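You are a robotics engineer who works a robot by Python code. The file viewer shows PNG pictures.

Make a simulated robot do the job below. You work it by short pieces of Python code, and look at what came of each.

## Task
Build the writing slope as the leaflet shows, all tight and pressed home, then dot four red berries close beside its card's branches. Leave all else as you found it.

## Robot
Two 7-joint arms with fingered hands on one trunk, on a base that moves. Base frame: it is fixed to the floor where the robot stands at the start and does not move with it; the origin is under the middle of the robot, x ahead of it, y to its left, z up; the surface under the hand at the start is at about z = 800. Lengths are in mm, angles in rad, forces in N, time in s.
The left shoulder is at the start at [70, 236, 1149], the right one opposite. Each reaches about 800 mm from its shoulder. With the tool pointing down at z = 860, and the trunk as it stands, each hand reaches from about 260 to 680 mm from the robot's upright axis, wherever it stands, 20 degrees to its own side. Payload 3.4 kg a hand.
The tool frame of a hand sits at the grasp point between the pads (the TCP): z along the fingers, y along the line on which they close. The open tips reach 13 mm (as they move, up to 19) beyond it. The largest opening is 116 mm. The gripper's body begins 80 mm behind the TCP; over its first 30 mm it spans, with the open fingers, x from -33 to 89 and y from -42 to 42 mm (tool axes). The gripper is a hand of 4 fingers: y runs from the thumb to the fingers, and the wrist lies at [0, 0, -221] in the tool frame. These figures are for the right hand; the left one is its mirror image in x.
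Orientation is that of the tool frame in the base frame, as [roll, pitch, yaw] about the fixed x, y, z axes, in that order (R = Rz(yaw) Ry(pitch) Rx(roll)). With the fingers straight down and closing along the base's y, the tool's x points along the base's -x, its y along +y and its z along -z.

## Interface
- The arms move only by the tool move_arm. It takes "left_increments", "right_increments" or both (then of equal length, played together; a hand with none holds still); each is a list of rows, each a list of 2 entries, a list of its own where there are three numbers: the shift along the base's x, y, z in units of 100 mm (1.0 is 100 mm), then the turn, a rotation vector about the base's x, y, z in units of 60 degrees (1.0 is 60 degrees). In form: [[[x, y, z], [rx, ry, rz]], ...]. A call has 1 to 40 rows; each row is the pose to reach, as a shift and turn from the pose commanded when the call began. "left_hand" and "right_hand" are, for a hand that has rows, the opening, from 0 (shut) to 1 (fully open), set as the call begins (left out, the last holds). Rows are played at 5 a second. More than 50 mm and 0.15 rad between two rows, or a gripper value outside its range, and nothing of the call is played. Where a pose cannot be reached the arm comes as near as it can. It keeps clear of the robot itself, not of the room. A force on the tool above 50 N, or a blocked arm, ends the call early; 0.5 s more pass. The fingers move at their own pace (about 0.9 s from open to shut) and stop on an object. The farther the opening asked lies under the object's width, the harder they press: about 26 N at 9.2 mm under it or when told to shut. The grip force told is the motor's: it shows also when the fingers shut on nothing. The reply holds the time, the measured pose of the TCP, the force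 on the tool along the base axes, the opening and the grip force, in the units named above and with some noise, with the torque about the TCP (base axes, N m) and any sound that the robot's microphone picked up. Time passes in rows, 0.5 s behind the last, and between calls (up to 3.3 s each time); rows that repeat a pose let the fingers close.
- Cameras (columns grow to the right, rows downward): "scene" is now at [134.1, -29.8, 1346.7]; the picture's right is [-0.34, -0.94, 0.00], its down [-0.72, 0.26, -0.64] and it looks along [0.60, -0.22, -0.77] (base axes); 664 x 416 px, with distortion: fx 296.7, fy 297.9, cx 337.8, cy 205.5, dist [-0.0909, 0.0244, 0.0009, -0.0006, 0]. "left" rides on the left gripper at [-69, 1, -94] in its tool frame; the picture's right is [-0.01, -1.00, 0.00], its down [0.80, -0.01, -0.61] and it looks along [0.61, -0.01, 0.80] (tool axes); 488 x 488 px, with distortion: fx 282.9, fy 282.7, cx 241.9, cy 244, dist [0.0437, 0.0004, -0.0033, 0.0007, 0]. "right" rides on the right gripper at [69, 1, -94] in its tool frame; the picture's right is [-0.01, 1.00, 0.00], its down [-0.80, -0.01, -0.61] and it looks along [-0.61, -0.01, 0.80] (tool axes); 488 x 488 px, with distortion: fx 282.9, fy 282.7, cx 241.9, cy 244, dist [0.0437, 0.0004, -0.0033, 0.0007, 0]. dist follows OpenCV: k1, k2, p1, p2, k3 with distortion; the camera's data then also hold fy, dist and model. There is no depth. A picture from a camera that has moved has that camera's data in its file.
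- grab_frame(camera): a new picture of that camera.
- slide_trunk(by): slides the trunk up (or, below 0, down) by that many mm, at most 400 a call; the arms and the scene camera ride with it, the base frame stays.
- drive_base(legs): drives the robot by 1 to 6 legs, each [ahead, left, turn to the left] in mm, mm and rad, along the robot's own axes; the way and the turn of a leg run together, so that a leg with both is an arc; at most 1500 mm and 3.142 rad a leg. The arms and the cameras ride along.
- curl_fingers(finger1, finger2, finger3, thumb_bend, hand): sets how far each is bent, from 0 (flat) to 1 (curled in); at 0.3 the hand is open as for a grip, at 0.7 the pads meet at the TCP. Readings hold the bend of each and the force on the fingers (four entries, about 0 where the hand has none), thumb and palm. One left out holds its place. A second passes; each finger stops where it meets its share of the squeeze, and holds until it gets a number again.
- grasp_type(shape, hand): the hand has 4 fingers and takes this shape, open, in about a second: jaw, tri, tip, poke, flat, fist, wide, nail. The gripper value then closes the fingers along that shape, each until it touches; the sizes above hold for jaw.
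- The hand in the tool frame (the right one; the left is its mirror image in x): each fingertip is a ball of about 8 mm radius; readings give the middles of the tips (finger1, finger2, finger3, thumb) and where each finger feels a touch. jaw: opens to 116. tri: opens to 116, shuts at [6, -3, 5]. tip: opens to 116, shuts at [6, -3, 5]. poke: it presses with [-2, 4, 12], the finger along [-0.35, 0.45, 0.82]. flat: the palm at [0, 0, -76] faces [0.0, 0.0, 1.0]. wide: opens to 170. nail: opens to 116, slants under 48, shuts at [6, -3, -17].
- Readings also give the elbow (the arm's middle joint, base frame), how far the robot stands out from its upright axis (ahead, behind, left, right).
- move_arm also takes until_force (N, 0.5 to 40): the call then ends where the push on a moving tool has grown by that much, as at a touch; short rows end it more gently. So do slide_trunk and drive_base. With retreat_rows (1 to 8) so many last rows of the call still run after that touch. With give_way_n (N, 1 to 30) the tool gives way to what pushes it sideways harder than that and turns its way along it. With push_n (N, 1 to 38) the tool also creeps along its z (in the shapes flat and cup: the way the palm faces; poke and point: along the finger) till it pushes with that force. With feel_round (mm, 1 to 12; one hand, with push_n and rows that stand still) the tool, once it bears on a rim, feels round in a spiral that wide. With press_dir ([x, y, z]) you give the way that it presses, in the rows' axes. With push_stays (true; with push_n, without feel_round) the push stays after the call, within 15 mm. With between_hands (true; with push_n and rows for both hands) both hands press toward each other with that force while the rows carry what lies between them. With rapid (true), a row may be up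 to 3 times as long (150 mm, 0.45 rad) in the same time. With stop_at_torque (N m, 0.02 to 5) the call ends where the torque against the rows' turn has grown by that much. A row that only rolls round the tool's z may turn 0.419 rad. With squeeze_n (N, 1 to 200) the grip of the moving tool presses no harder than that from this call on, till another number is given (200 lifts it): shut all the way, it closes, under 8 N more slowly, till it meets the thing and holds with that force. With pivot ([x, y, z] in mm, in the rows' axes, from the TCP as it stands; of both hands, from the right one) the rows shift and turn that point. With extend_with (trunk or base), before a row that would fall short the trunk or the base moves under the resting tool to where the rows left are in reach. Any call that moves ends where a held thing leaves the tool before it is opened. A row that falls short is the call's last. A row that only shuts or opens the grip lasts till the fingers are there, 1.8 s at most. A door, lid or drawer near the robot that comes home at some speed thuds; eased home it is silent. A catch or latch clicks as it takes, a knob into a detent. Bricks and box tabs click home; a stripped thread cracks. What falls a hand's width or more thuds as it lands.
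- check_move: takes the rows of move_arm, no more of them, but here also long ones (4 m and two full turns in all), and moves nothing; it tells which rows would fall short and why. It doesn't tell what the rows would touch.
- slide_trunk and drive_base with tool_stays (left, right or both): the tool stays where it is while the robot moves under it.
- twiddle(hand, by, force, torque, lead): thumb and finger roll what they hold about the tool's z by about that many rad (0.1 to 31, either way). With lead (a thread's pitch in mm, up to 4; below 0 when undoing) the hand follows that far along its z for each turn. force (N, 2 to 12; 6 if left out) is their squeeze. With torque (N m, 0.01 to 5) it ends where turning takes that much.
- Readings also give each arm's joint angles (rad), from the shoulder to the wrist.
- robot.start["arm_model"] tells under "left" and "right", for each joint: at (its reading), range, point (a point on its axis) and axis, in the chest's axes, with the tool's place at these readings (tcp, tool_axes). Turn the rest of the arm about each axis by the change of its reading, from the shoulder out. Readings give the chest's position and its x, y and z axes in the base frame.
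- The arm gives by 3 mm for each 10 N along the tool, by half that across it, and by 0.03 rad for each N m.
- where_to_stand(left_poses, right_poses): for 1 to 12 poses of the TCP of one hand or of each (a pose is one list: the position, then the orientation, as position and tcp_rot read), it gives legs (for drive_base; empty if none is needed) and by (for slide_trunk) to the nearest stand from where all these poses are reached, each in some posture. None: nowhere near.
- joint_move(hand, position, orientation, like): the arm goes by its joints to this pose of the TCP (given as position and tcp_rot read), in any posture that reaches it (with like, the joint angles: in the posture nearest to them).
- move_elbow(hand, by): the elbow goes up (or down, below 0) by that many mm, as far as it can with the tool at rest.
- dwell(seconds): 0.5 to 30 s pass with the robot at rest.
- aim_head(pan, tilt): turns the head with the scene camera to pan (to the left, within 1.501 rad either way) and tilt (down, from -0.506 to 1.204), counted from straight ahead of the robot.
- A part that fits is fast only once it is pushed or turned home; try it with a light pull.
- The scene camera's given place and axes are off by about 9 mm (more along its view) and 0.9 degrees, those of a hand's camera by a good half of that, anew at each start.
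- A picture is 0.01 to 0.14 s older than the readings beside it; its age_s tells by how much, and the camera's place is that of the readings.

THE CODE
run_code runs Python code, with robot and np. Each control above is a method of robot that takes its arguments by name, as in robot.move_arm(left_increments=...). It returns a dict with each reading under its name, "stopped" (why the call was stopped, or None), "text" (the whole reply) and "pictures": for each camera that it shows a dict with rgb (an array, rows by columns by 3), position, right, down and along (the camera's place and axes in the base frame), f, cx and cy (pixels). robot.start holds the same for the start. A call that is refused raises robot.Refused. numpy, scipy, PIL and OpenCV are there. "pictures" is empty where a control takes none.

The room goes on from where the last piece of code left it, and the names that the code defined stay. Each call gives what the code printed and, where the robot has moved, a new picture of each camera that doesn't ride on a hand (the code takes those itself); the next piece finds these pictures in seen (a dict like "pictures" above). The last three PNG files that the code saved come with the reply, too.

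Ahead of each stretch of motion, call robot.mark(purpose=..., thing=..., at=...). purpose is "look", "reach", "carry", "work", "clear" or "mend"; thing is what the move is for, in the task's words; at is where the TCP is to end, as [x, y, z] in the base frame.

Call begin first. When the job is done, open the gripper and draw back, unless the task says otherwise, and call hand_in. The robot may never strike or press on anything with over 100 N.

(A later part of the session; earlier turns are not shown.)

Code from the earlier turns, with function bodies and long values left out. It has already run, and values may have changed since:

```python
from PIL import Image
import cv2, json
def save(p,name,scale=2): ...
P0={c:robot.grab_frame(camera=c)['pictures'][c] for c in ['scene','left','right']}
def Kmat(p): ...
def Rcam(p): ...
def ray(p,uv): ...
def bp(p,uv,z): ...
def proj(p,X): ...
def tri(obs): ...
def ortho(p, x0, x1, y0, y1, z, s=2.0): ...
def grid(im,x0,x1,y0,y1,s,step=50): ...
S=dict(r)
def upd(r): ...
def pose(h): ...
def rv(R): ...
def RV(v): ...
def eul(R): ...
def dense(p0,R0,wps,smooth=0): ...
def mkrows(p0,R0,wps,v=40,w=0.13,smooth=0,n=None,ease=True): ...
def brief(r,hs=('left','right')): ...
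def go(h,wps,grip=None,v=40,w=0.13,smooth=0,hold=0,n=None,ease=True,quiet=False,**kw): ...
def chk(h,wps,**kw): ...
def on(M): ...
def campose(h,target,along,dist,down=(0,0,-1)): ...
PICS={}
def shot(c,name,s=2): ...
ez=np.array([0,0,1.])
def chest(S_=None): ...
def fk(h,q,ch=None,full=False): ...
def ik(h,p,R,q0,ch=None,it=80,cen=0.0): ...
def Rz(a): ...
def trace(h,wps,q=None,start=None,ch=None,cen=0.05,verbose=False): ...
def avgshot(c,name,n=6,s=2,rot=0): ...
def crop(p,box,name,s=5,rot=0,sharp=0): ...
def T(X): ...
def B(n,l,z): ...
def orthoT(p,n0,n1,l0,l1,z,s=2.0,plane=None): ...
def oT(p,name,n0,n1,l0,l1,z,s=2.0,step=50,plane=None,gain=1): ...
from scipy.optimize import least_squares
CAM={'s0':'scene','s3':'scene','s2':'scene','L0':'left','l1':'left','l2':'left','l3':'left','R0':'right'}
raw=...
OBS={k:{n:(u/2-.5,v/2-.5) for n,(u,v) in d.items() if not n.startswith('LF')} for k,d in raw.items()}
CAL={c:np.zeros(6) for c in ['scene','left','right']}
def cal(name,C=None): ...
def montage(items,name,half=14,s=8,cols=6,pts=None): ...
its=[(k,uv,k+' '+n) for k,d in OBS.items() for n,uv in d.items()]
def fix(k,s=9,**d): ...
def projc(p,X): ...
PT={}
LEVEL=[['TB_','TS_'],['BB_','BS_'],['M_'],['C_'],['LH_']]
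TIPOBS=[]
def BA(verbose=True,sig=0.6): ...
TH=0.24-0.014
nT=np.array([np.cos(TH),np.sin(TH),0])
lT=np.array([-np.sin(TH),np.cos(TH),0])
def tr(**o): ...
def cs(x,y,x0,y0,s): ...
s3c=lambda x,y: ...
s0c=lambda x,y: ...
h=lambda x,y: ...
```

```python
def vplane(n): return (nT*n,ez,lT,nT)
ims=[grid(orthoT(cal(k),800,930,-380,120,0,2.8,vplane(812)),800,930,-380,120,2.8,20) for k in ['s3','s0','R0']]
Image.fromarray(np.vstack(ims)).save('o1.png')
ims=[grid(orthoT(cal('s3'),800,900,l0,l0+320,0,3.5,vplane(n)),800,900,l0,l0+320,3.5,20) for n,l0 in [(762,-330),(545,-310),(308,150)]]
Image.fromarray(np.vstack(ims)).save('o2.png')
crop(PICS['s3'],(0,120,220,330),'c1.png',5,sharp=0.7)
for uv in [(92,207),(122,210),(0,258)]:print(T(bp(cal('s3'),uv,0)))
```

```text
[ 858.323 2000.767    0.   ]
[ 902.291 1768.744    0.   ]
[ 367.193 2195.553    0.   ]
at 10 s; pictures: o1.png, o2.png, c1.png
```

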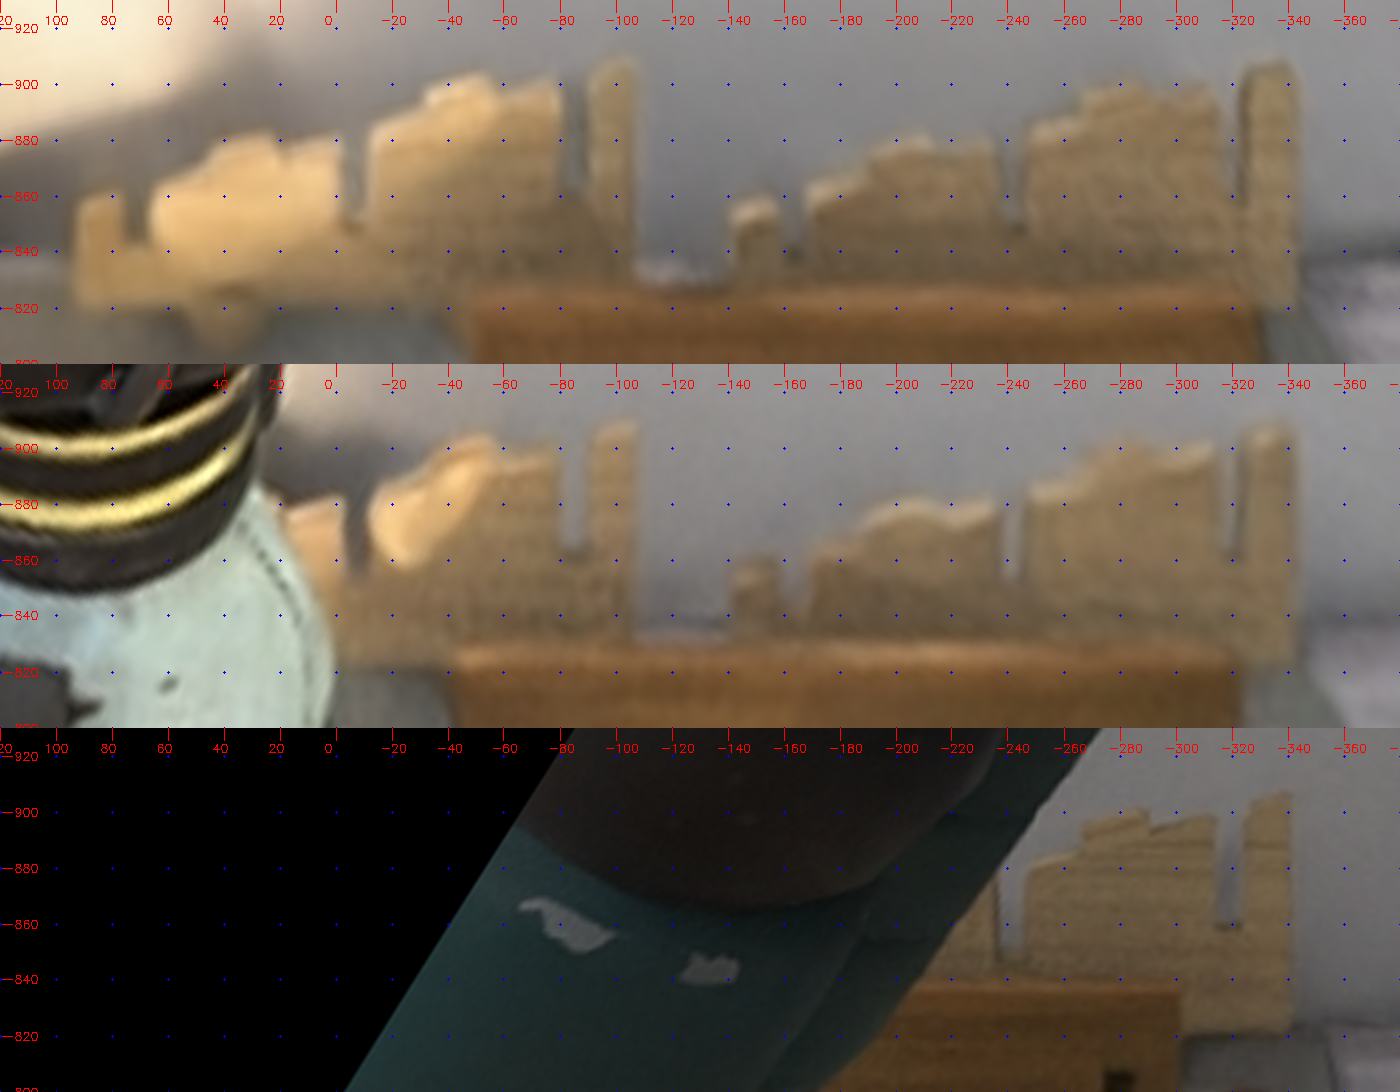

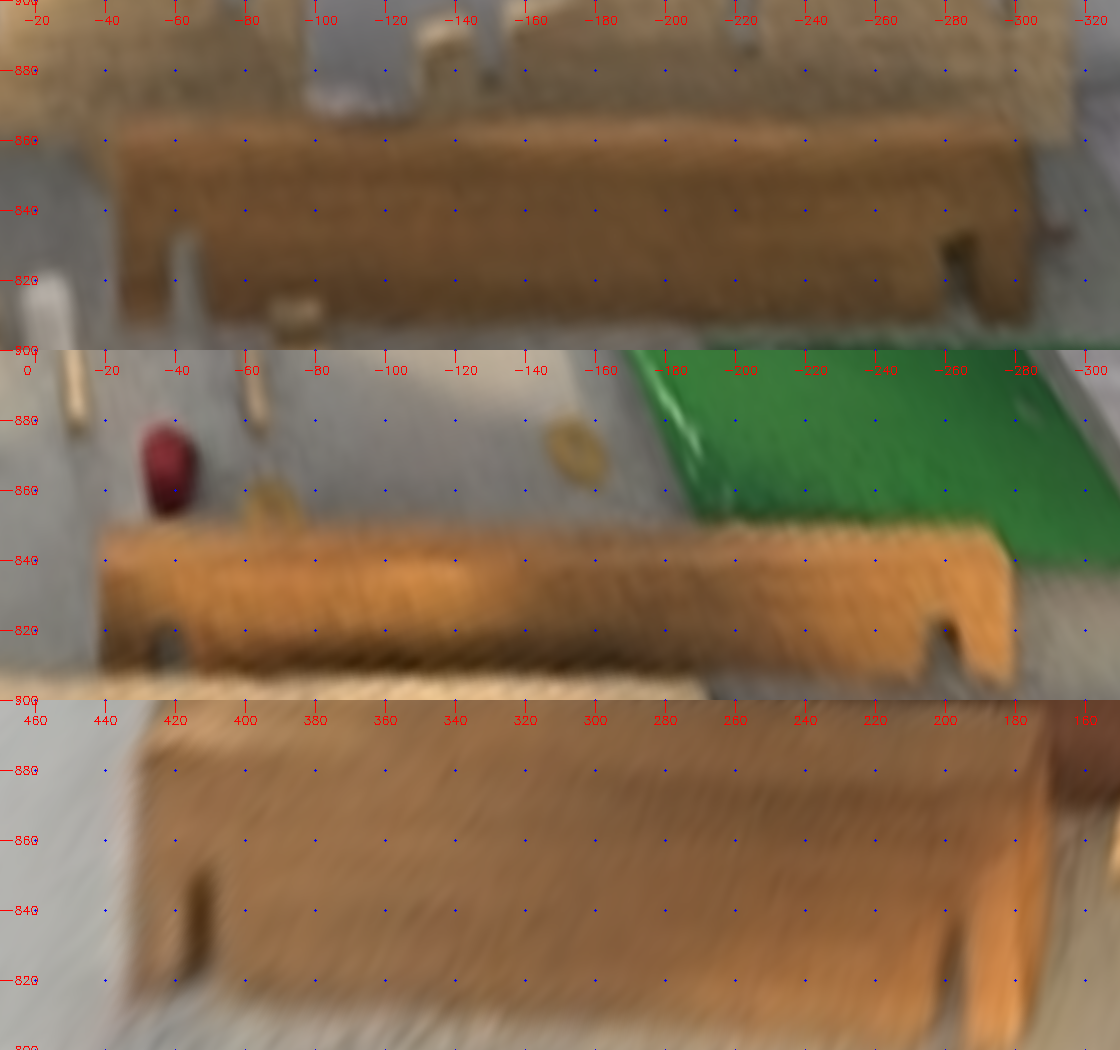

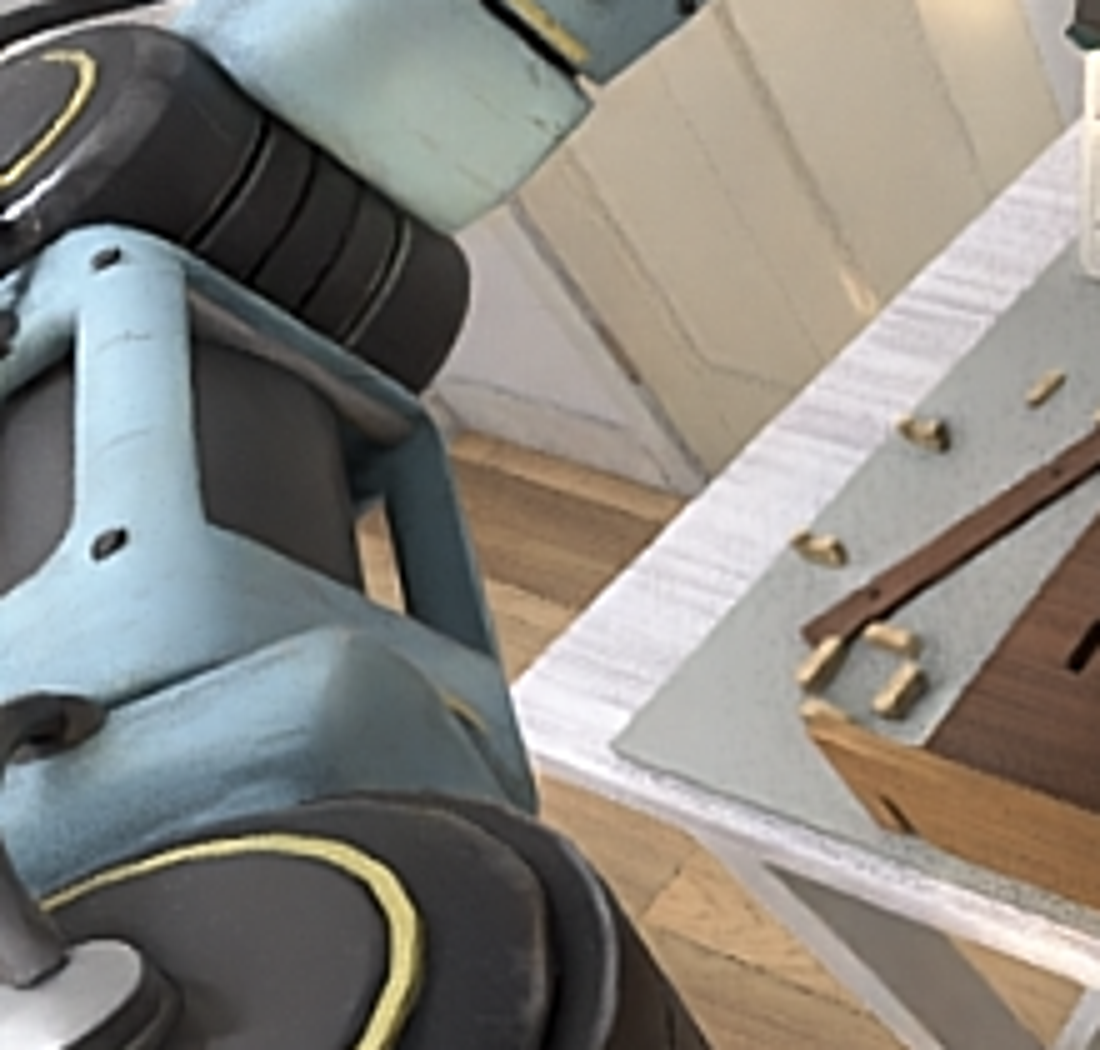

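```python
for uv in [(92,206),(110,211),(137,219)]:print(T(bp(cal('s3'),uv,0)))
p=cal('L0');o=p['position']
dl=ray(p,h(501,750))[0];dr=ray(p,h(672,690))[0]
k1=dl[1]/dl[0];k2=dr[1]/dr[0];dx=-2*o[1]/(k1+k2);print('column x',o[0]+dx,'half width',o[1]+dx*k1)
d=ray(p,h(530,925))[0];print('foot',o+d*dx/d[0])
crop(PICS['L0'],(90,280,400,488),'c1.png',4,sharp=0.7)
def Rtool(zdir,xdir):
    z=np.array(zdir,float);z/=np.linalg.norm(z);x=np.array(xdir,float);x=x-z*(x@z);x/=np.linalg.norm(x)
    return np.array([x,np.cross(z,x),z]).T
def P6(p,R): return list(map(float,p))+list(map(float,eul(R)))
for tilt in [0.15,0.25]:
    zd=-ez*np.cos(tilt)+nT*np.sin(tilt)
    for sl in [1,-1]:
        L=P6(B(816,-7,850),Rtool(zd,sl*lT));Rr=P6(B(816,-242,850),Rtool(zd,sl*lT))
        for kw in [dict(left_poses=[L]),dict(right_poses=[Rr]),dict(left_poses=[L],right_poses=[Rr])]:
            try:
                r=robot.where_to_stand(**kw);print(tilt,sl,list(kw),r['text'])
            except Exception as e:print(e)
```

```text
[ 865.434 2009.021    0.   ]
[ 869.481 1843.59     0.   ]
[ 871.755 1607.121    0.   ]
column x -65.18234938947194 half width 104.63602601675561
foot [-65.182  82.309 890.869]
0.15 1 ['left_poses'] legs: [[300.0, 0.0, 0.0]]
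by: 0.0
0.15 1 ['right_poses'] legs: [[300.0, 0.0, 0.0], [0.0, 0.0, 0.262]]
by: 0.0
0.15 1 ['left_poses', 'right_poses'] legs: [[300.0, 0.0, 0.0], [0.0, 0.0, 0.262]]
by: -100.0
0.15 -1 ['left_poses'] legs: [[300.0, 0.0, 0.0]]
by: 0.0
0.15 -1 ['right_poses'] legs: [[300.0, 0.0, 0.0], [0.0, 0.0, 0.262]]
by: 0.0
0.15 -1 ['left_poses', 'right_poses'] legs: [[300.0, 0.0, 0.0], [0.0, 0.0, 0.262]]
by: -100.0
0.25 1 ['left_poses'] legs: [[225.0, 0.0, 0.0]]
by: 0.0
0.25 1 ['right_poses'] legs: [[300.0, 0.0, 0.0]]
by: 0.0
0.25 1 ['left_poses', 'right_poses'] legs: [[300.0, 0.0, 0.0]]
by: 0.0
0.25 -1 ['left_poses'] legs: [[225.0, 0.0, 0.0]]
by: 0.0
0.25 -1 ['right_poses'] legs: [[300.0, 0.0, 0.0]]
by: 0.0
0.25 -1 ['left_poses', 'right_poses'] legs: [[300.0, 0.0, 0.0]]
by: 0.0
at 10 s; pictures: scene, c1.png
```

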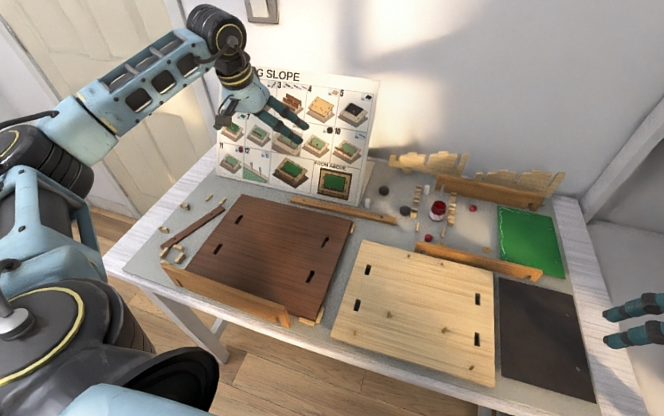

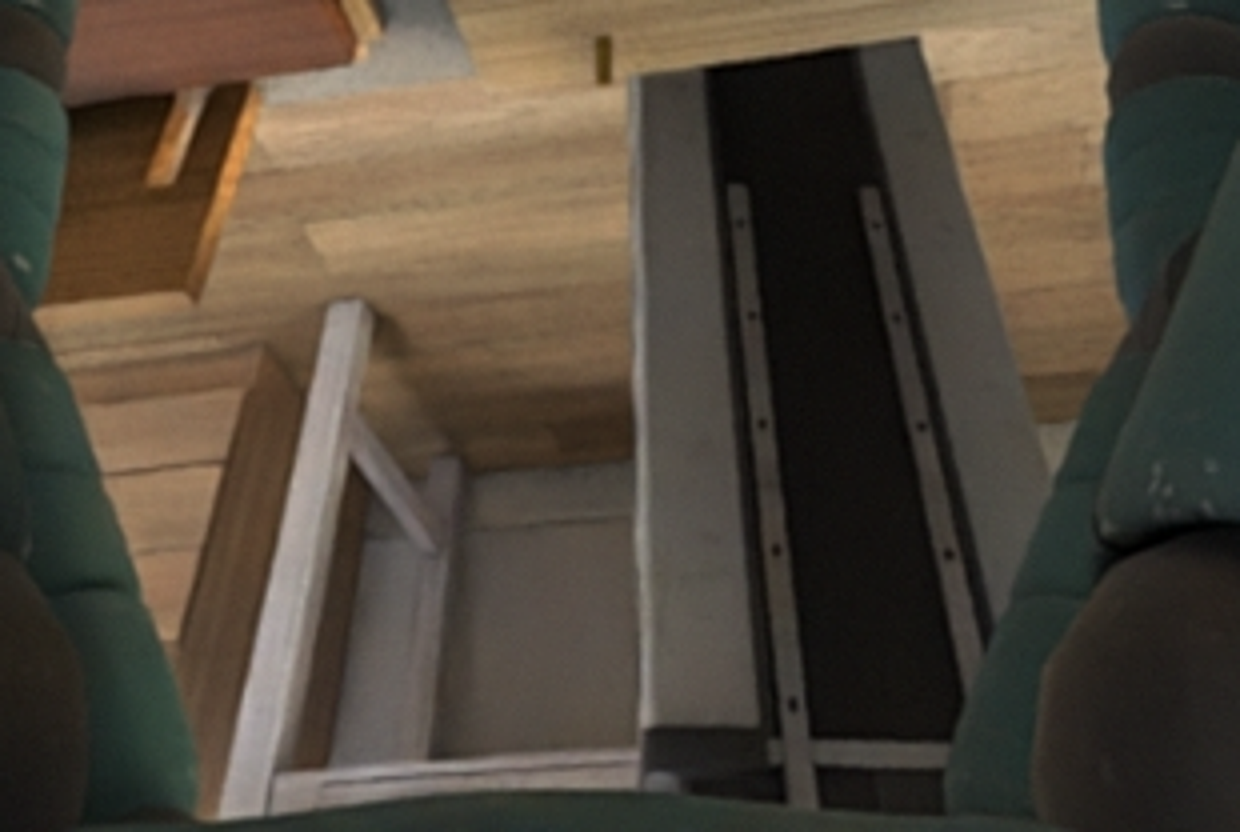

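```python
print('post',T(bp(cal('s0'),h(783,680),0)),T(bp(cal('s0'),h(797,676),0)),'leg',T(bp(cal('s0'),h(755,688),0)))
def stand():
    x,y,a=S['robot x, y, heading'];return np.array([x,y,0.]),a
def asif(st,p,R):
    # pose as it would lie, from the present stand, if the robot stood at st=(n,l,turn from the table normal,dz)
    o,a=stand();o2=B(st[0],st[1],st[3] if len(st)>3 else 0);Q=Rz(a-(TH+st[2]))
    return o+Q@(np.array(p)-o2),Q@R
def chs(st):
    c,C=chest();o,a=stand();Q=Rz(TH+st[2]-a);return B(st[0],st[1],st[3] if len(st)>3 else 0)+Q@(c-o),Q@C
def zt(tn=0,tl=0): return -ez+nT*np.tan(tn)+lT*np.tan(tl)
gR=(B(816,-242,860),Rtool(zt(0.2),-lT));gL=(B(816,-7,860),Rtool(zt(0.2),-lT))
iR=(B(460,175,862),Rtool(zt(),nT));iL=(B(460,395,862),Rtool(zt(),nT))
for st in [(190,130,0),(170,150,0.15),(170,110,0.1),(200,110,0)]:
    print(st)
    for nm,seq in [('gR',[gR]),('gL',[gL]),('iR',[(B(550,0,1000),gR[1]),iR]),('iL',[(B(550,0,1000),gR[1]),iL])]:
        print(nm,end=' ');c=robot.check_move(right_increments=mkrows(*pose('right'),[asif(st,*w) for w in seq],v=45,w=.14)[:40]);print(c['text'].split('\n')[0][:200])
```

```text
post [ 303.697 -442.086    0.   ] [ 292.801 -472.892    0.   ] leg [ 325.052 -381.178    0.   ]
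(190, 130, 0)
gR every row is in reach
gL every row is in reach
iR right hand would fall short: row 24 (row 24: the arm would meet the robot's body; short by 5.0 mm and 3.281 rad; another posture of the arm reaches the last pose; with extend_with the robot looks for 
iL right hand would fall short: row 22, 23, 24 (row 22: joint 2 at its end (1 is at the shoulder); short by 8.0 mm and 0.035 rad; no clear posture reaches the last pose from here; it does with the base 0
(170, 150, 0.15)
gR every row is in reach
gL every row is in reach
iR every row is in reach
iL every row is in reach
(170, 110, 0.1)
gR every row is in reach
gL every row is in reach
iR every row is in reach
iL right hand would fall short: row 22, 23 (row 22: joint 2 at its end (1 is at the shoulder); short by 33.0 mm and 0.122 rad; no clear posture reaches the last pose from here; it does with the base 71.0
(200, 110, 0)
gR every row is in reach
gL every row is in reach
iR right hand would fall short: row 24 (row 24: joint 6, 7 at its end (1 is at the shoulder); short by 5.0 mm and 3.438 rad; another posture of the arm reaches the last pose; with extend_with the robot l
iL right hand would fall short: row 22, 23, 24 (row 22: joint 2 at its end (1 is at the shoulder); short by 30.0 mm and 0.105 rad; no clear posture reaches the last pose from here; it does with the base
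at 10 s; pictures: scene
```

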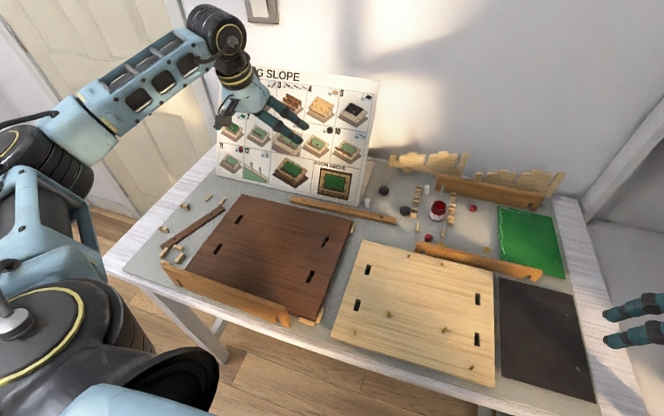

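```python
def unwrap(rows):
    out=[];prev=np.zeros(3)
    for a,b in rows:
        b=np.array(b)*np.pi/3;n=np.linalg.norm(b)
        if n>1e-6:
            c=[b*(1+2*np.pi*k/n) for k in (-1,0,1)];b=min(c,key=lambda x:np.linalg.norm(x-prev))
        prev=b;out.append([list(map(float,a)),list(map(float,b/(np.pi/3)))])
    return out
_mk=mkrows
def mkrows(*a,**k): return unwrap(_mk(*a,**k))
q0=np.array(S['right_joint angles']);q0[6]=0.5
mR=(B(766,-175,845),Rtool(zt(0.1),-lT));mI=(B(460,285,860),Rtool(zt(),-lT));lI=(B(382,285,850),Rtool(zt(),-lT))
for st in [(170,150,0.15),(160,180,0.2),(150,200,0.25),(160,200,0.3),(140,180,0.3)]:
    print(st)
    for nm,w in [('gR',gR),('gL',gL),('iR',iR),('iL',iL),('mI',mI),('lI',lI)]:
        q,e,el,m=ik('right',*w,q0,chs(st),it=100,cen=0.1);print('  ',nm,q.round(2),round(e,1),T(el).round(),round(m,2))
```

```text
(170, 150, 0.15)
   gR [ 1.29  0.99 -1.33  1.   -1.73  1.3   0.15] 0.0 [ 469. -258. 1103.] 0.71
   gL [ 1.42  0.65 -1.55  1.19 -1.78  1.31  0.72] 0.0 [ 522. -178. 1111.] 0.69
   iR [ 1.6   0.4  -1.8   2.19 -1.68  1.38  0.37] 0.0 [ 542. -112. 1146.] 0.33
   iL [ 1.49 -0.39 -1.7   1.21 -1.6   1.45  0.19] 0.1 [ 489.   94. 1121.] 0.01
   mI [ 1.58  0.   -1.77  1.78 -1.6   1.37  1.93] 0.0 [ 537.   -4. 1141.] 0.41
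   lI [ 1.54 -0.1  -1.78  1.91 -1.67  1.39  2.18] 0.0 [ 528.   24. 1130.] 0.3
(160, 180, 0.2)
   gR [ 1.27  1.04 -1.28  0.89 -1.71  1.29  0.03] 0.0 [ 469. -223. 1104.] 0.71
   gL [ 1.39  0.78 -1.5   1.22 -1.79  1.32  0.66] 0.0 [ 512. -164. 1109.] 0.69
   iR [ 1.56  0.6  -1.78  2.3  -1.73  1.41  0.34] 0.0 [ 534. -116. 1135.] 0.22
   iL [ 1.54 -0.21 -1.73  1.42 -1.58  1.41  0.26] 0.0 [ 511.   98. 1132.] 0.19
   mI [ 1.59  0.18 -1.78  1.92 -1.63  1.37  1.95] 0.0 [ 544.   -2. 1143.] 0.58
   lI [ 1.55  0.06 -1.8   2.06 -1.69  1.38  2.22] 0.0 [ 538.   30. 1133.] 0.45
(150, 200, 0.25)
   gR [ 1.25  1.08 -1.24  0.78 -1.69  1.29 -0.07] 0.0 [ 472. -195. 1105.] 0.71
   gL [ 1.36  0.89 -1.45  1.23 -1.8   1.32  0.61] 0.0 [ 505. -151. 1107.] 0.69
   iR [ 1.5   0.76 -1.75  2.37 -1.76  1.45  0.3 ] 0.0 [ 523. -120. 1125.] 0.14
   iL [ 1.57 -0.07 -1.75  1.56 -1.57  1.39  0.31] 0.0 [ 523.  102. 1138.] 0.33
   mI [ 1.57  0.32 -1.77  2.02 -1.66  1.39  1.96] 0.0 [ 547.   -2. 1139.] 0.49
   lI [ 1.55  0.19 -1.8   2.16 -1.72  1.39  2.24] 0.0 [ 543.   33. 1131.] 0.35
(160, 200, 0.3)
   gR [ 1.12  1.23 -1.13  0.95 -1.69  1.29 -0.01] 0.0 [ 470. -210. 1105.] 0.72
   gL [ 1.3   1.02 -1.39  1.36 -1.82  1.33  0.66] 0.0 [ 512. -164. 1105.] 0.68
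   iR [ 1.48  0.82 -1.74  2.44 -1.79  1.47  0.37] 0.0 [ 542. -116. 1121.] 0.07
   iL [ 1.58 -0.01 -1.76  1.63 -1.58  1.38  0.38] 0.0 [ 544.  107. 1141.] 0.39
   mI [ 1.57  0.37 -1.77  2.09 -1.68  1.4   2.03] 0.0 [ 567.    5. 1138.] 0.42
   lI [ 1.53  0.22 -1.8   2.21 -1.74  1.4   2.31] 0.0 [ 562.   46. 1128.] 0.3
(140, 180, 0.3)
   gR [ 1.21  1.14 -1.21  0.85 -1.7   1.29 -0.01] 0.0 [ 470. -211. 1104.] 0.71
   gL [ 1.35  0.91 -1.44  1.23 -1.8   1.32  0.64] 0.0 [ 509. -159. 1107.] 0.69
   iR [ 1.51  0.75 -1.74  2.34 -1.75  1.45  0.33] 0.0 [ 530. -119. 1126.] 0.18
   iL [ 1.56 -0.07 -1.74  1.49 -1.57  1.4   0.29] 0.0 [ 518.  100. 1136.] 0.34
   mI [ 1.57  0.32 -1.77  1.97 -1.65  1.39  1.96] 0.0 [ 546.   -2. 1138.] 0.54
   lI [ 1.54  0.2  -1.79  2.11 -1.71  1.39  2.23] 0.0 [ 541.   32. 1131.] 0.4
at 10 s; pictures: none, as the robot has not moved
```

```python
print('furniture behind',T(bp(cal('L0'),h(353,713),0)),T(bp(cal('L0'),h(310,733),0)))
def legs_to(stands):
    o,a=stand();L=[]
    for st in stands:
        o2=B(st[0],st[1],0);a2=TH+st[2];th=a2-a;d=(Rz(-a)@(o2-o))[:2]
        V=np.eye(2) if abs(th)<1e-4 else np.array([[np.sin(th),-(1-np.cos(th))],[1-np.cos(th),np.sin(th)]])/th
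        u=np.linalg.solve(V,d);L.append([float(u[0]),float(u[1]),float(th)]);o,a=o2,a2
    return L
def where():
    o,a=stand();print('stand',T(o)[:2].round(1),round(a-TH,3),'chest z',S['chest position'][2])
    for hh in ('left','right'):print(hh,'T',T(S[hh+'_position']).round(1),'elbow',T(S[hh+'_elbow']).round())
stB=(160,180,0.2)
park=asif(stB,B(460,560,965),Rtool(zt(0,-0.25),-lT))
print(park[0],trace('left',[park]))
c=chk('left',[park])
if 'every row' in c['text']:
    robot.mark(purpose="clear",thing="leaflet",at=list(map(float,park[0])))
    go('left',[park],w=0.14)
    p=avgshot('left','l4',3);CAM['l4']='left'
    L=legs_to([(0,180,-0.02),stB]);print(L)
    o,a=stand();at=B(160,180,0)+Rz(TH+0.2-a)@(pose('right')[0]-o)
    robot.mark(purpose="reach",thing="side panel",at=list(map(float,at)))
    r=upd(robot.drive_base(legs=L));brief(r);where();print(S['stands out'])
    avgshot('left','l5',3);CAM['l5']='left'
    avgshot('right','r1',3);CAM['r1']='right'
```

```text
furniture behind [-1091.886   822.811     0.   ] [-1180.965  1014.82      0.   ]
[371.814 312.625 965.   ] (array([ 1.3  ,  1.498, -1.175,  2.085, -1.295,  1.595,  0.402]), (np.float64(0.010681190384842729), 0.41236070271200465), array([ 115.761,  508.772, 1141.874]))
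17 rows: every row is in reach
left fingertips at the last pose, as now bent (base frame): [[285.0, 352.0, 973.0], [278.0, 316.0, 982.0], [461.0, 280.0, 983.0], [469.0, 316.0, 974.0]]
left p [373.5, 314.1, 964.3] rot [-3.139, -0.249, -1.769] F [-0.1, 0.1, -0.9] M [0.0, -0.03, -0.02] open 169.7 grip 0.0 
   ff [0.1, 0.1, 0.0, 0.1, 0.0, 0.0] q [1.225, 1.513, -1.1, 2.094, -1.295, 1.592, 0.396] elb [113.9, 509.1, 1143.9]
  > left joints allow a turn about the tool's z of: [3.316, -2.618]
[[-24.39457383943874, 179.3925548870919, 0.206], [159.67425226420738, -14.409609675333195, 0.22]]
left p [325.5, 653.3, 964.2] rot [3.141, -0.249, -1.342] F [1.0, -0.3, 0.0] M [0.01, -0.01, 0.03] open 169.7 grip 0.1 
   ff [0.0, 0.0, 0.0, 0.0, 0.0, 0.0] q [1.225, 1.51, -1.098, 2.089, -1.293, 1.595, 0.398] elb [5.4, 722.3, 1142.1]
right p [585.2, 161.7, 1002.7] rot [-3.141, -0.001, -2.719] F [0.5, -0.6, -0.1] M [0.02, 0.02, 0.03] open 116.0 grip 0.1 
   ff [0.0, 0.0, 0.0, 0.0, 0.1, 0.1] q [1.145, 0.995, -0.815, 2.066, -1.593, 2.021, 2.552] elb [507.5, -105.5, 1094.0]
stand [155.7 182.1] 0.197 chest z 1145.3
left T [463.6 563.7 964.2] elbow [ 167.  703. 1142.]
right T [ 606.6   26.5 1002.7] elbow [ 471. -217. 1094.]
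[484.0, 263.0, 573.0, 529.0]
at 17 s; pictures: scene, l4.png, l5.png, r1.png
```

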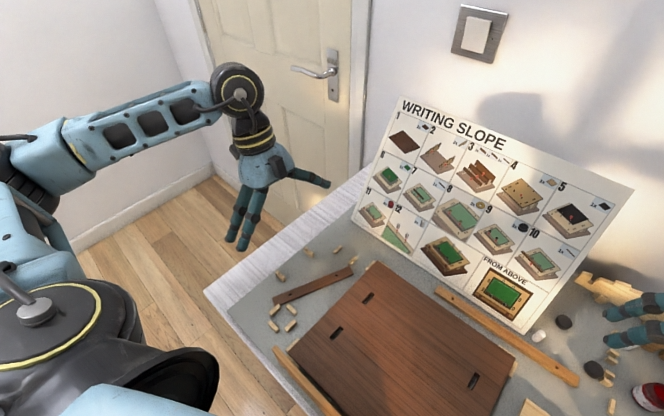

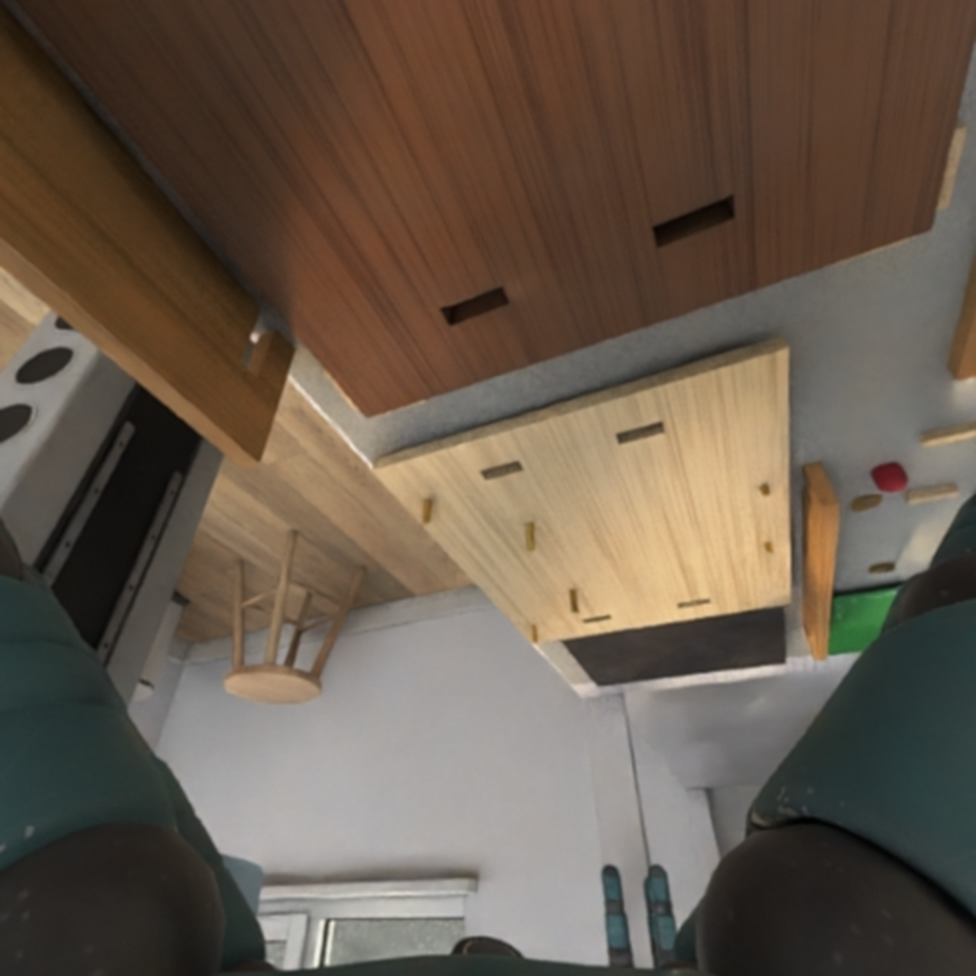

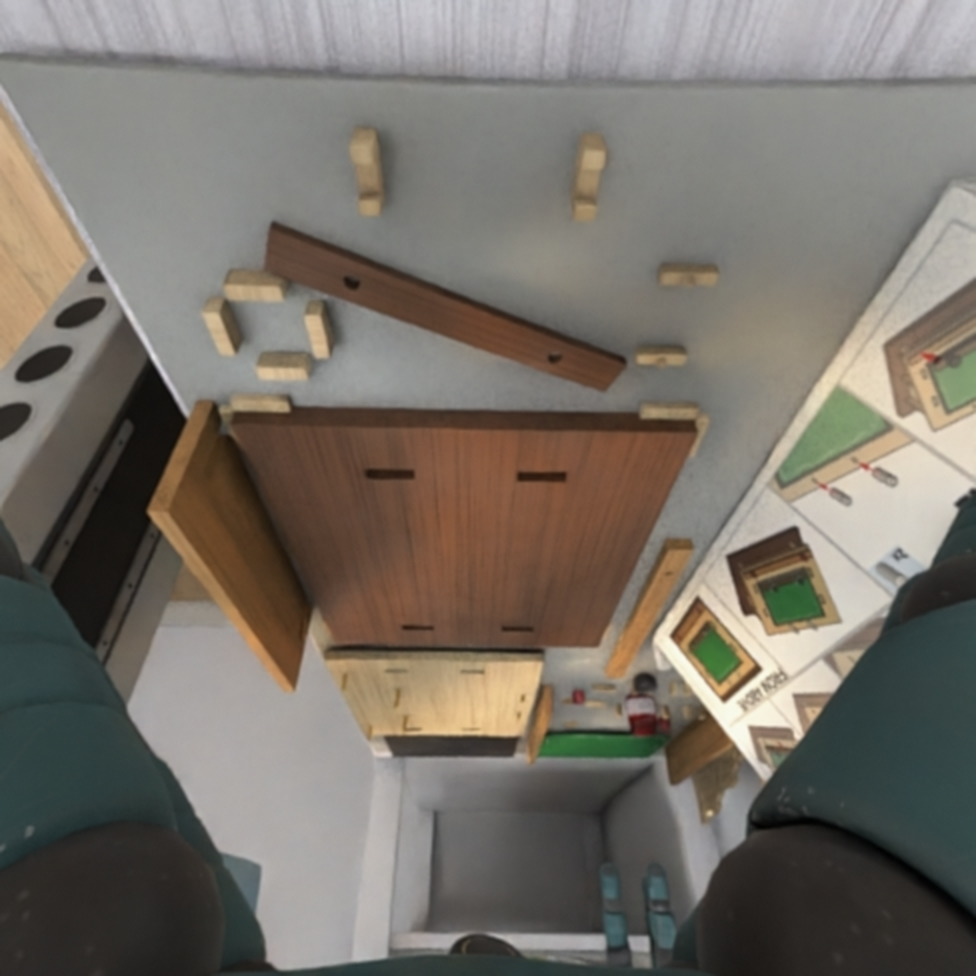

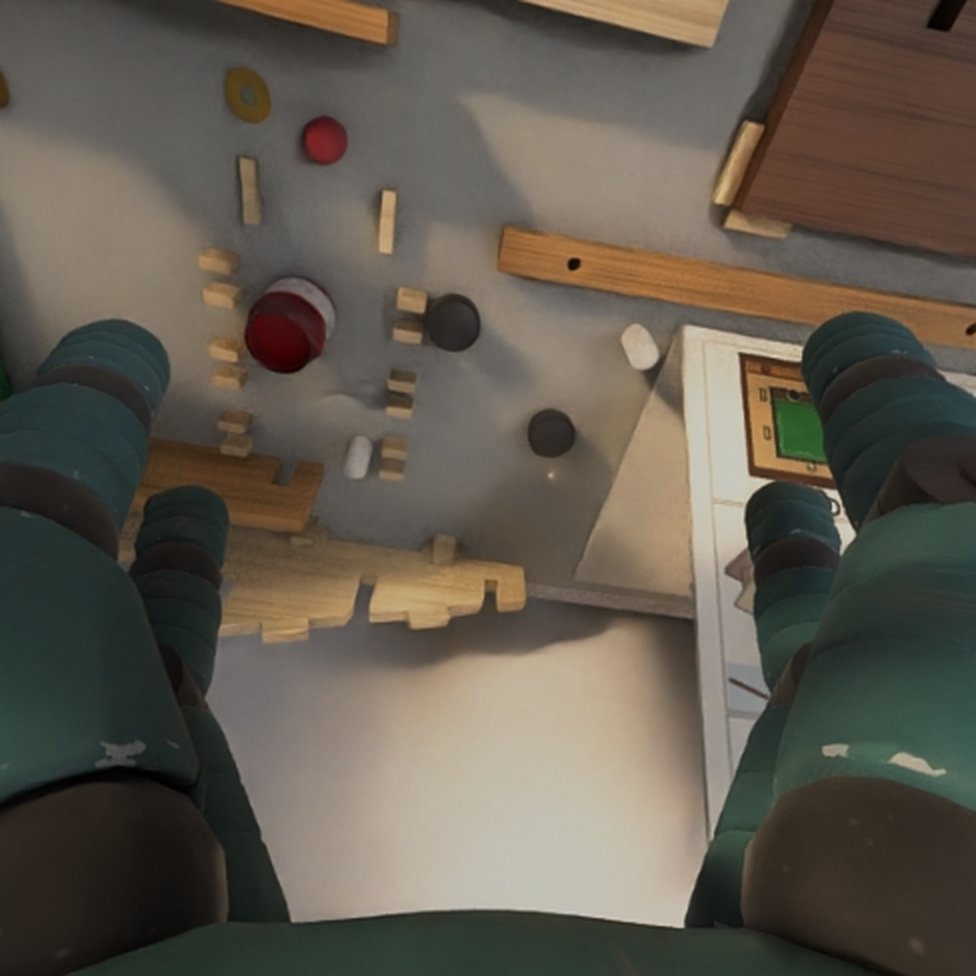

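```python
avgshot('scene','s4',6);CAM['s4']='scene'
robot.mark(purpose="look",thing="side panel",at=S['right_position'])
r=upd(robot.aim_head(pan=-0.4,tilt=0.95))
avgshot('scene','s5',6);CAM['s5']='scene'
crop(PICS['r1'],(90,200,290,340),'c1.png',7,rot=180,sharp=1)
crop(PICS['s4'],(350,90,640,340),'c2.png',5,sharp=0.8)
```

```text
at 18 s; pictures: scene, s5.png, c1.png, c2.png
```

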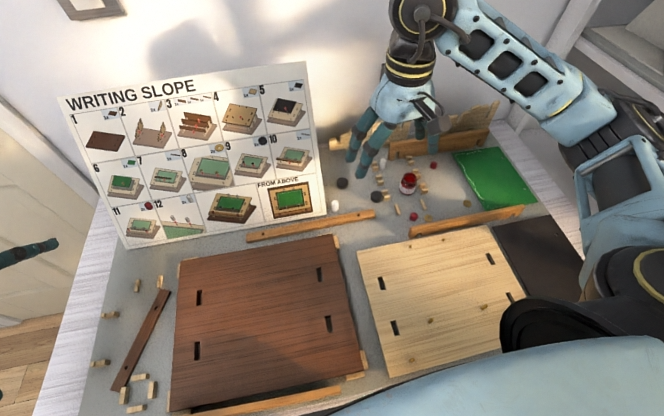

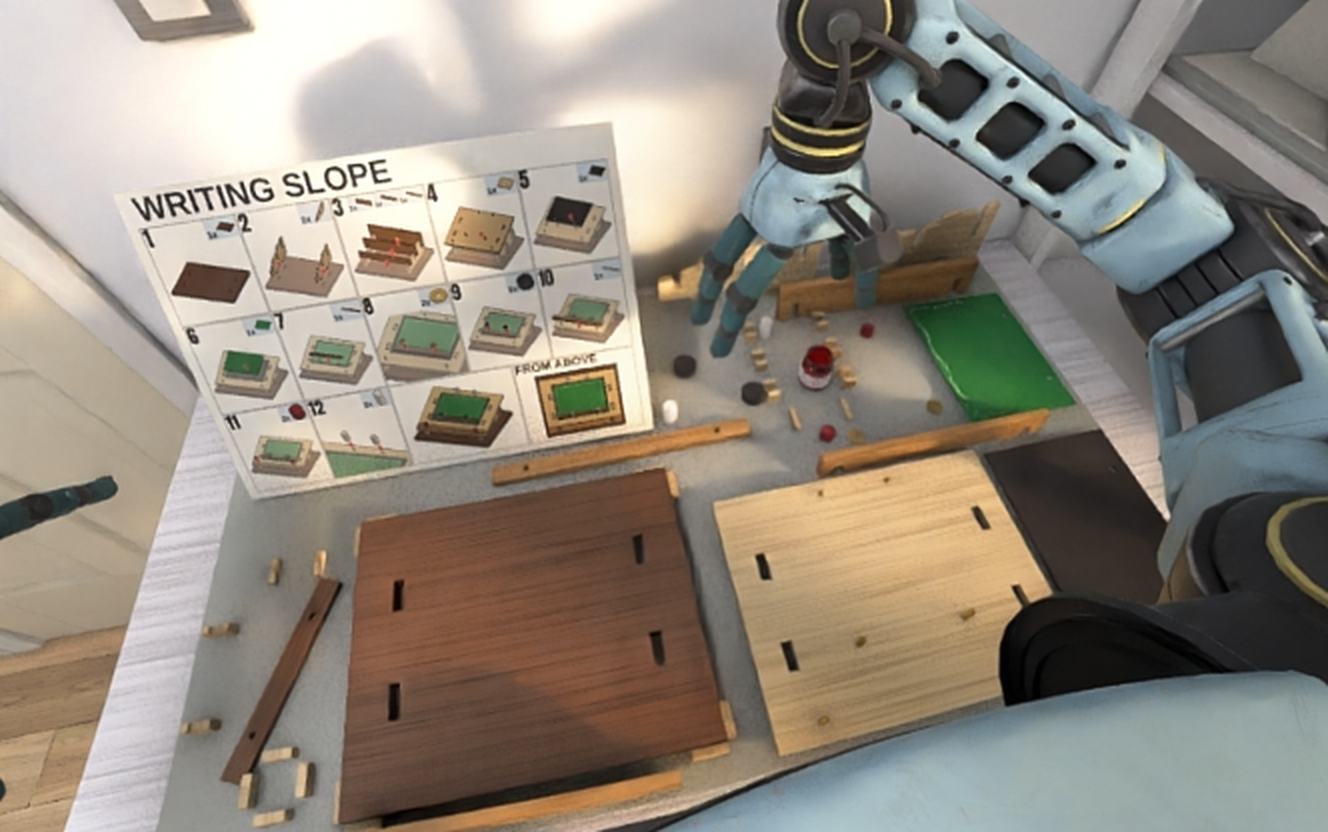

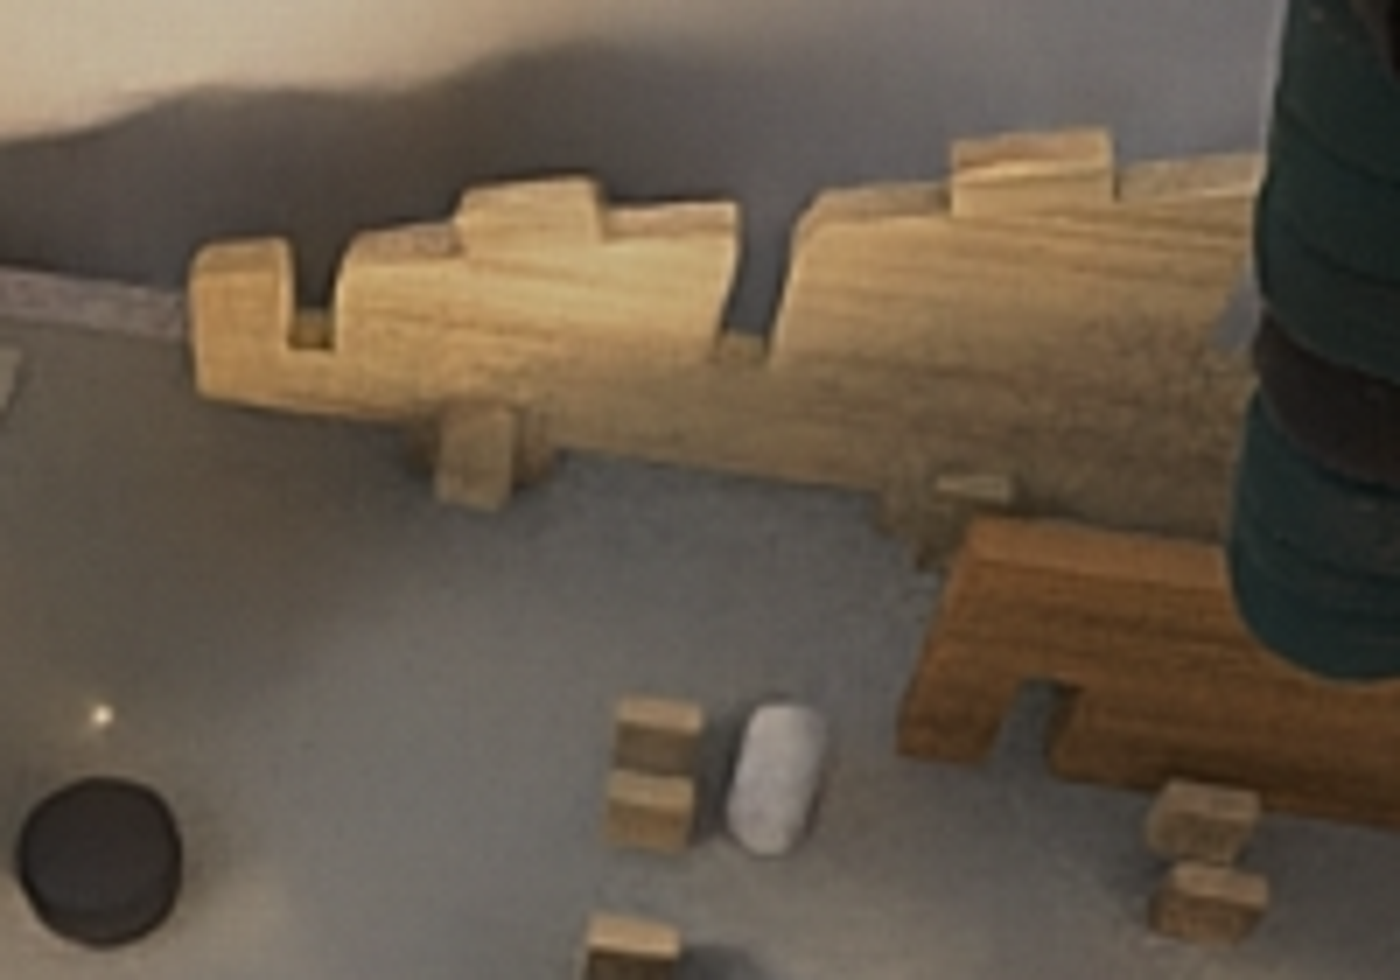

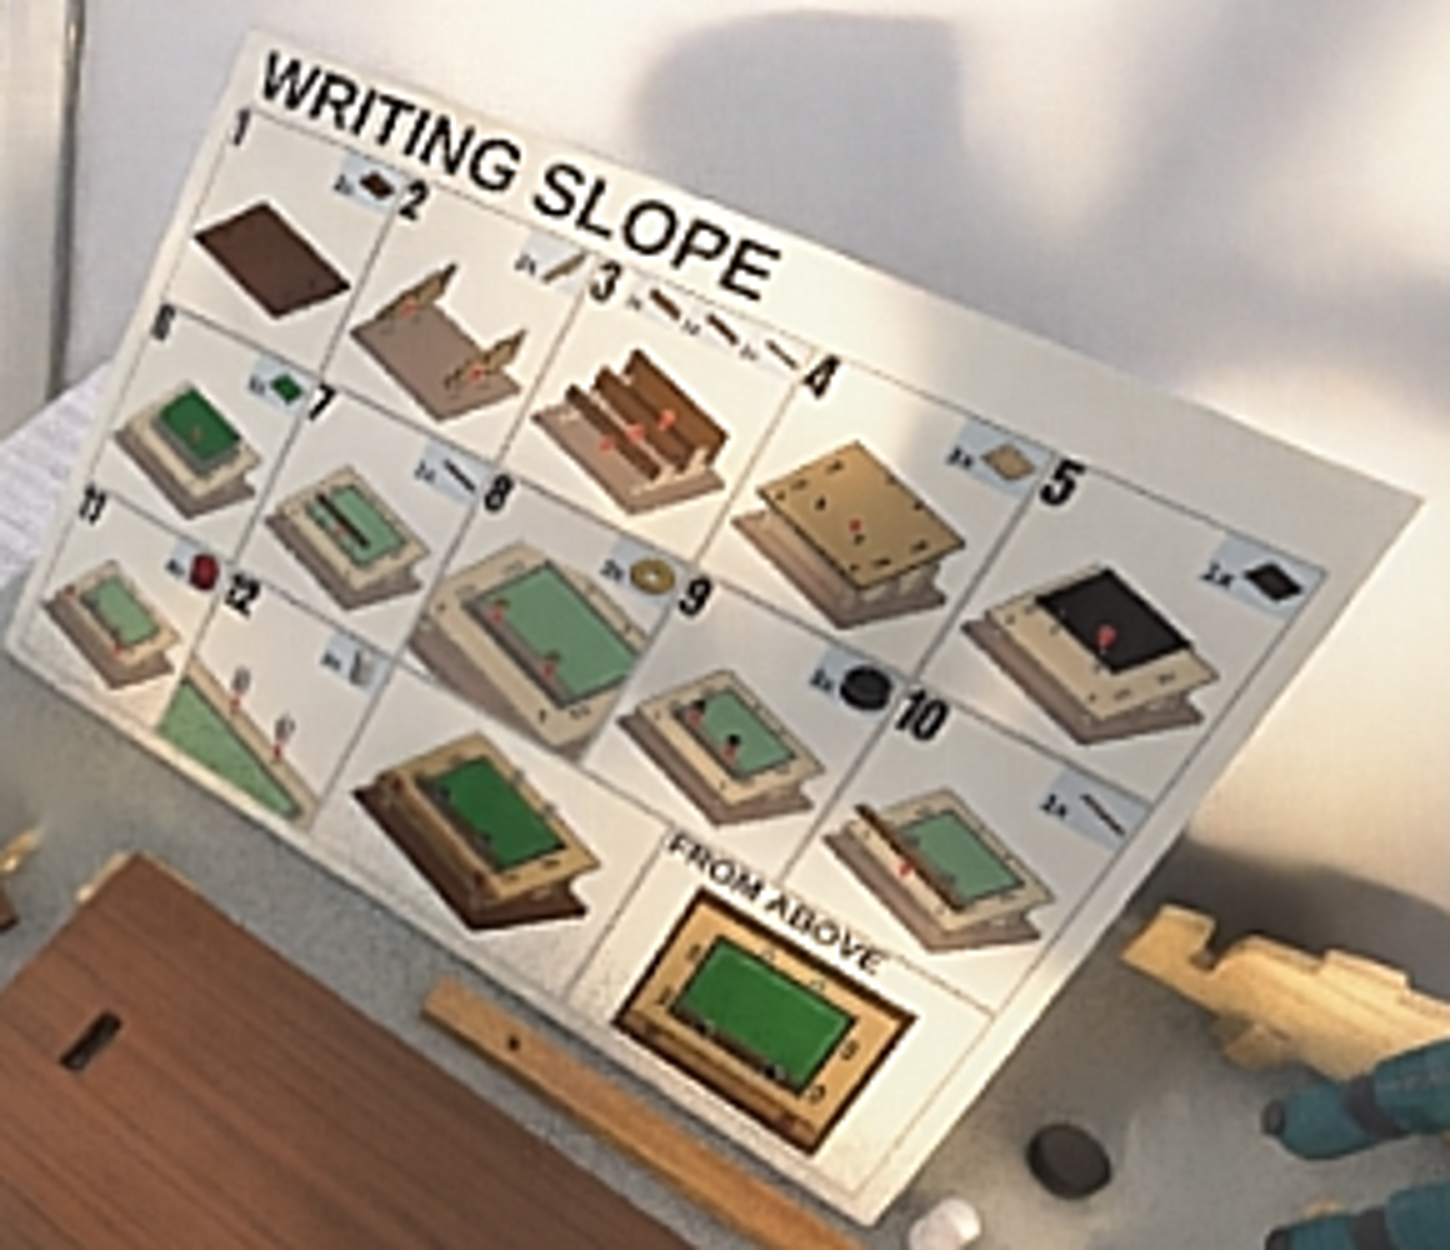

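```python
PT['W1']=B(596.8,-176.8,810.9);PT['W2']=B(578.8,-75.2,812)
PT['BB_fl']=PT['BB_fr']+PT['BB_bl']-PT['BB_br']
def cand(k,names,margin=6):
    p=cal(k);H,W=p['rgb'].shape[:2];o={}
    for n in names:
        if (PT[n]-p['position'])@p['along']<30: continue
        uv=projc(p,PT[n])[0]
        if margin<uv[0]<W-margin and margin<uv[1]<H-margin and np.linalg.norm(ray(p,uv)[0]-(PT[n]-p['position'])/np.linalg.norm(PT[n]-p['position']))<0.01:o[n]=tuple(uv)
    return o
OBS['l4']=cand('l4',['BB_br','BB_fr','BS_br','BS_fr','TB_bl','TB_fl','TB_br','TB_fr','TS_bl','TS_fl','TS_br','TS_fr','M_br','M_fr','W1','W2'])
OBS['l5']=cand('l5',['BB_br','BB_fr','BB_bl','BB_fl','BS_br','BS_fr','BS_bl','BS_fl','TB_bl','TB_fl','TS_bl','TS_fl','LH_l','M_fr'])
OBS['r1']=cand('r1',['BB_br','TB_bl','LH_r','W2'])
OBS['s5']=cand('s5',['BB_br','BB_fr','BB_bl','BB_fl','BS_br','BS_fr','BS_bl','BS_fl','TB_bl','TB_fl','TB_br','TS_bl','TS_fl','TS_br','LH_l','LH_r','M_bl','M_br','C_bl','C_br','C_fr','W1','W2'])
OBS['s4']=cand('s4',['BB_br','BB_bl','BS_br','BS_bl','BS_fl','LH_l','LH_r'])
its=[(k,uv,k+' '+n) for k in ['l4','l5','r1','s5','s4'] for n,uv in OBS[k].items()]
print(len(its))
montage(its[:36],'m1.png',18,6);montage(its[36:],'m2.png',12,9)
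```

```text
63
at 18 s; pictures: m1.png, m2.png
```

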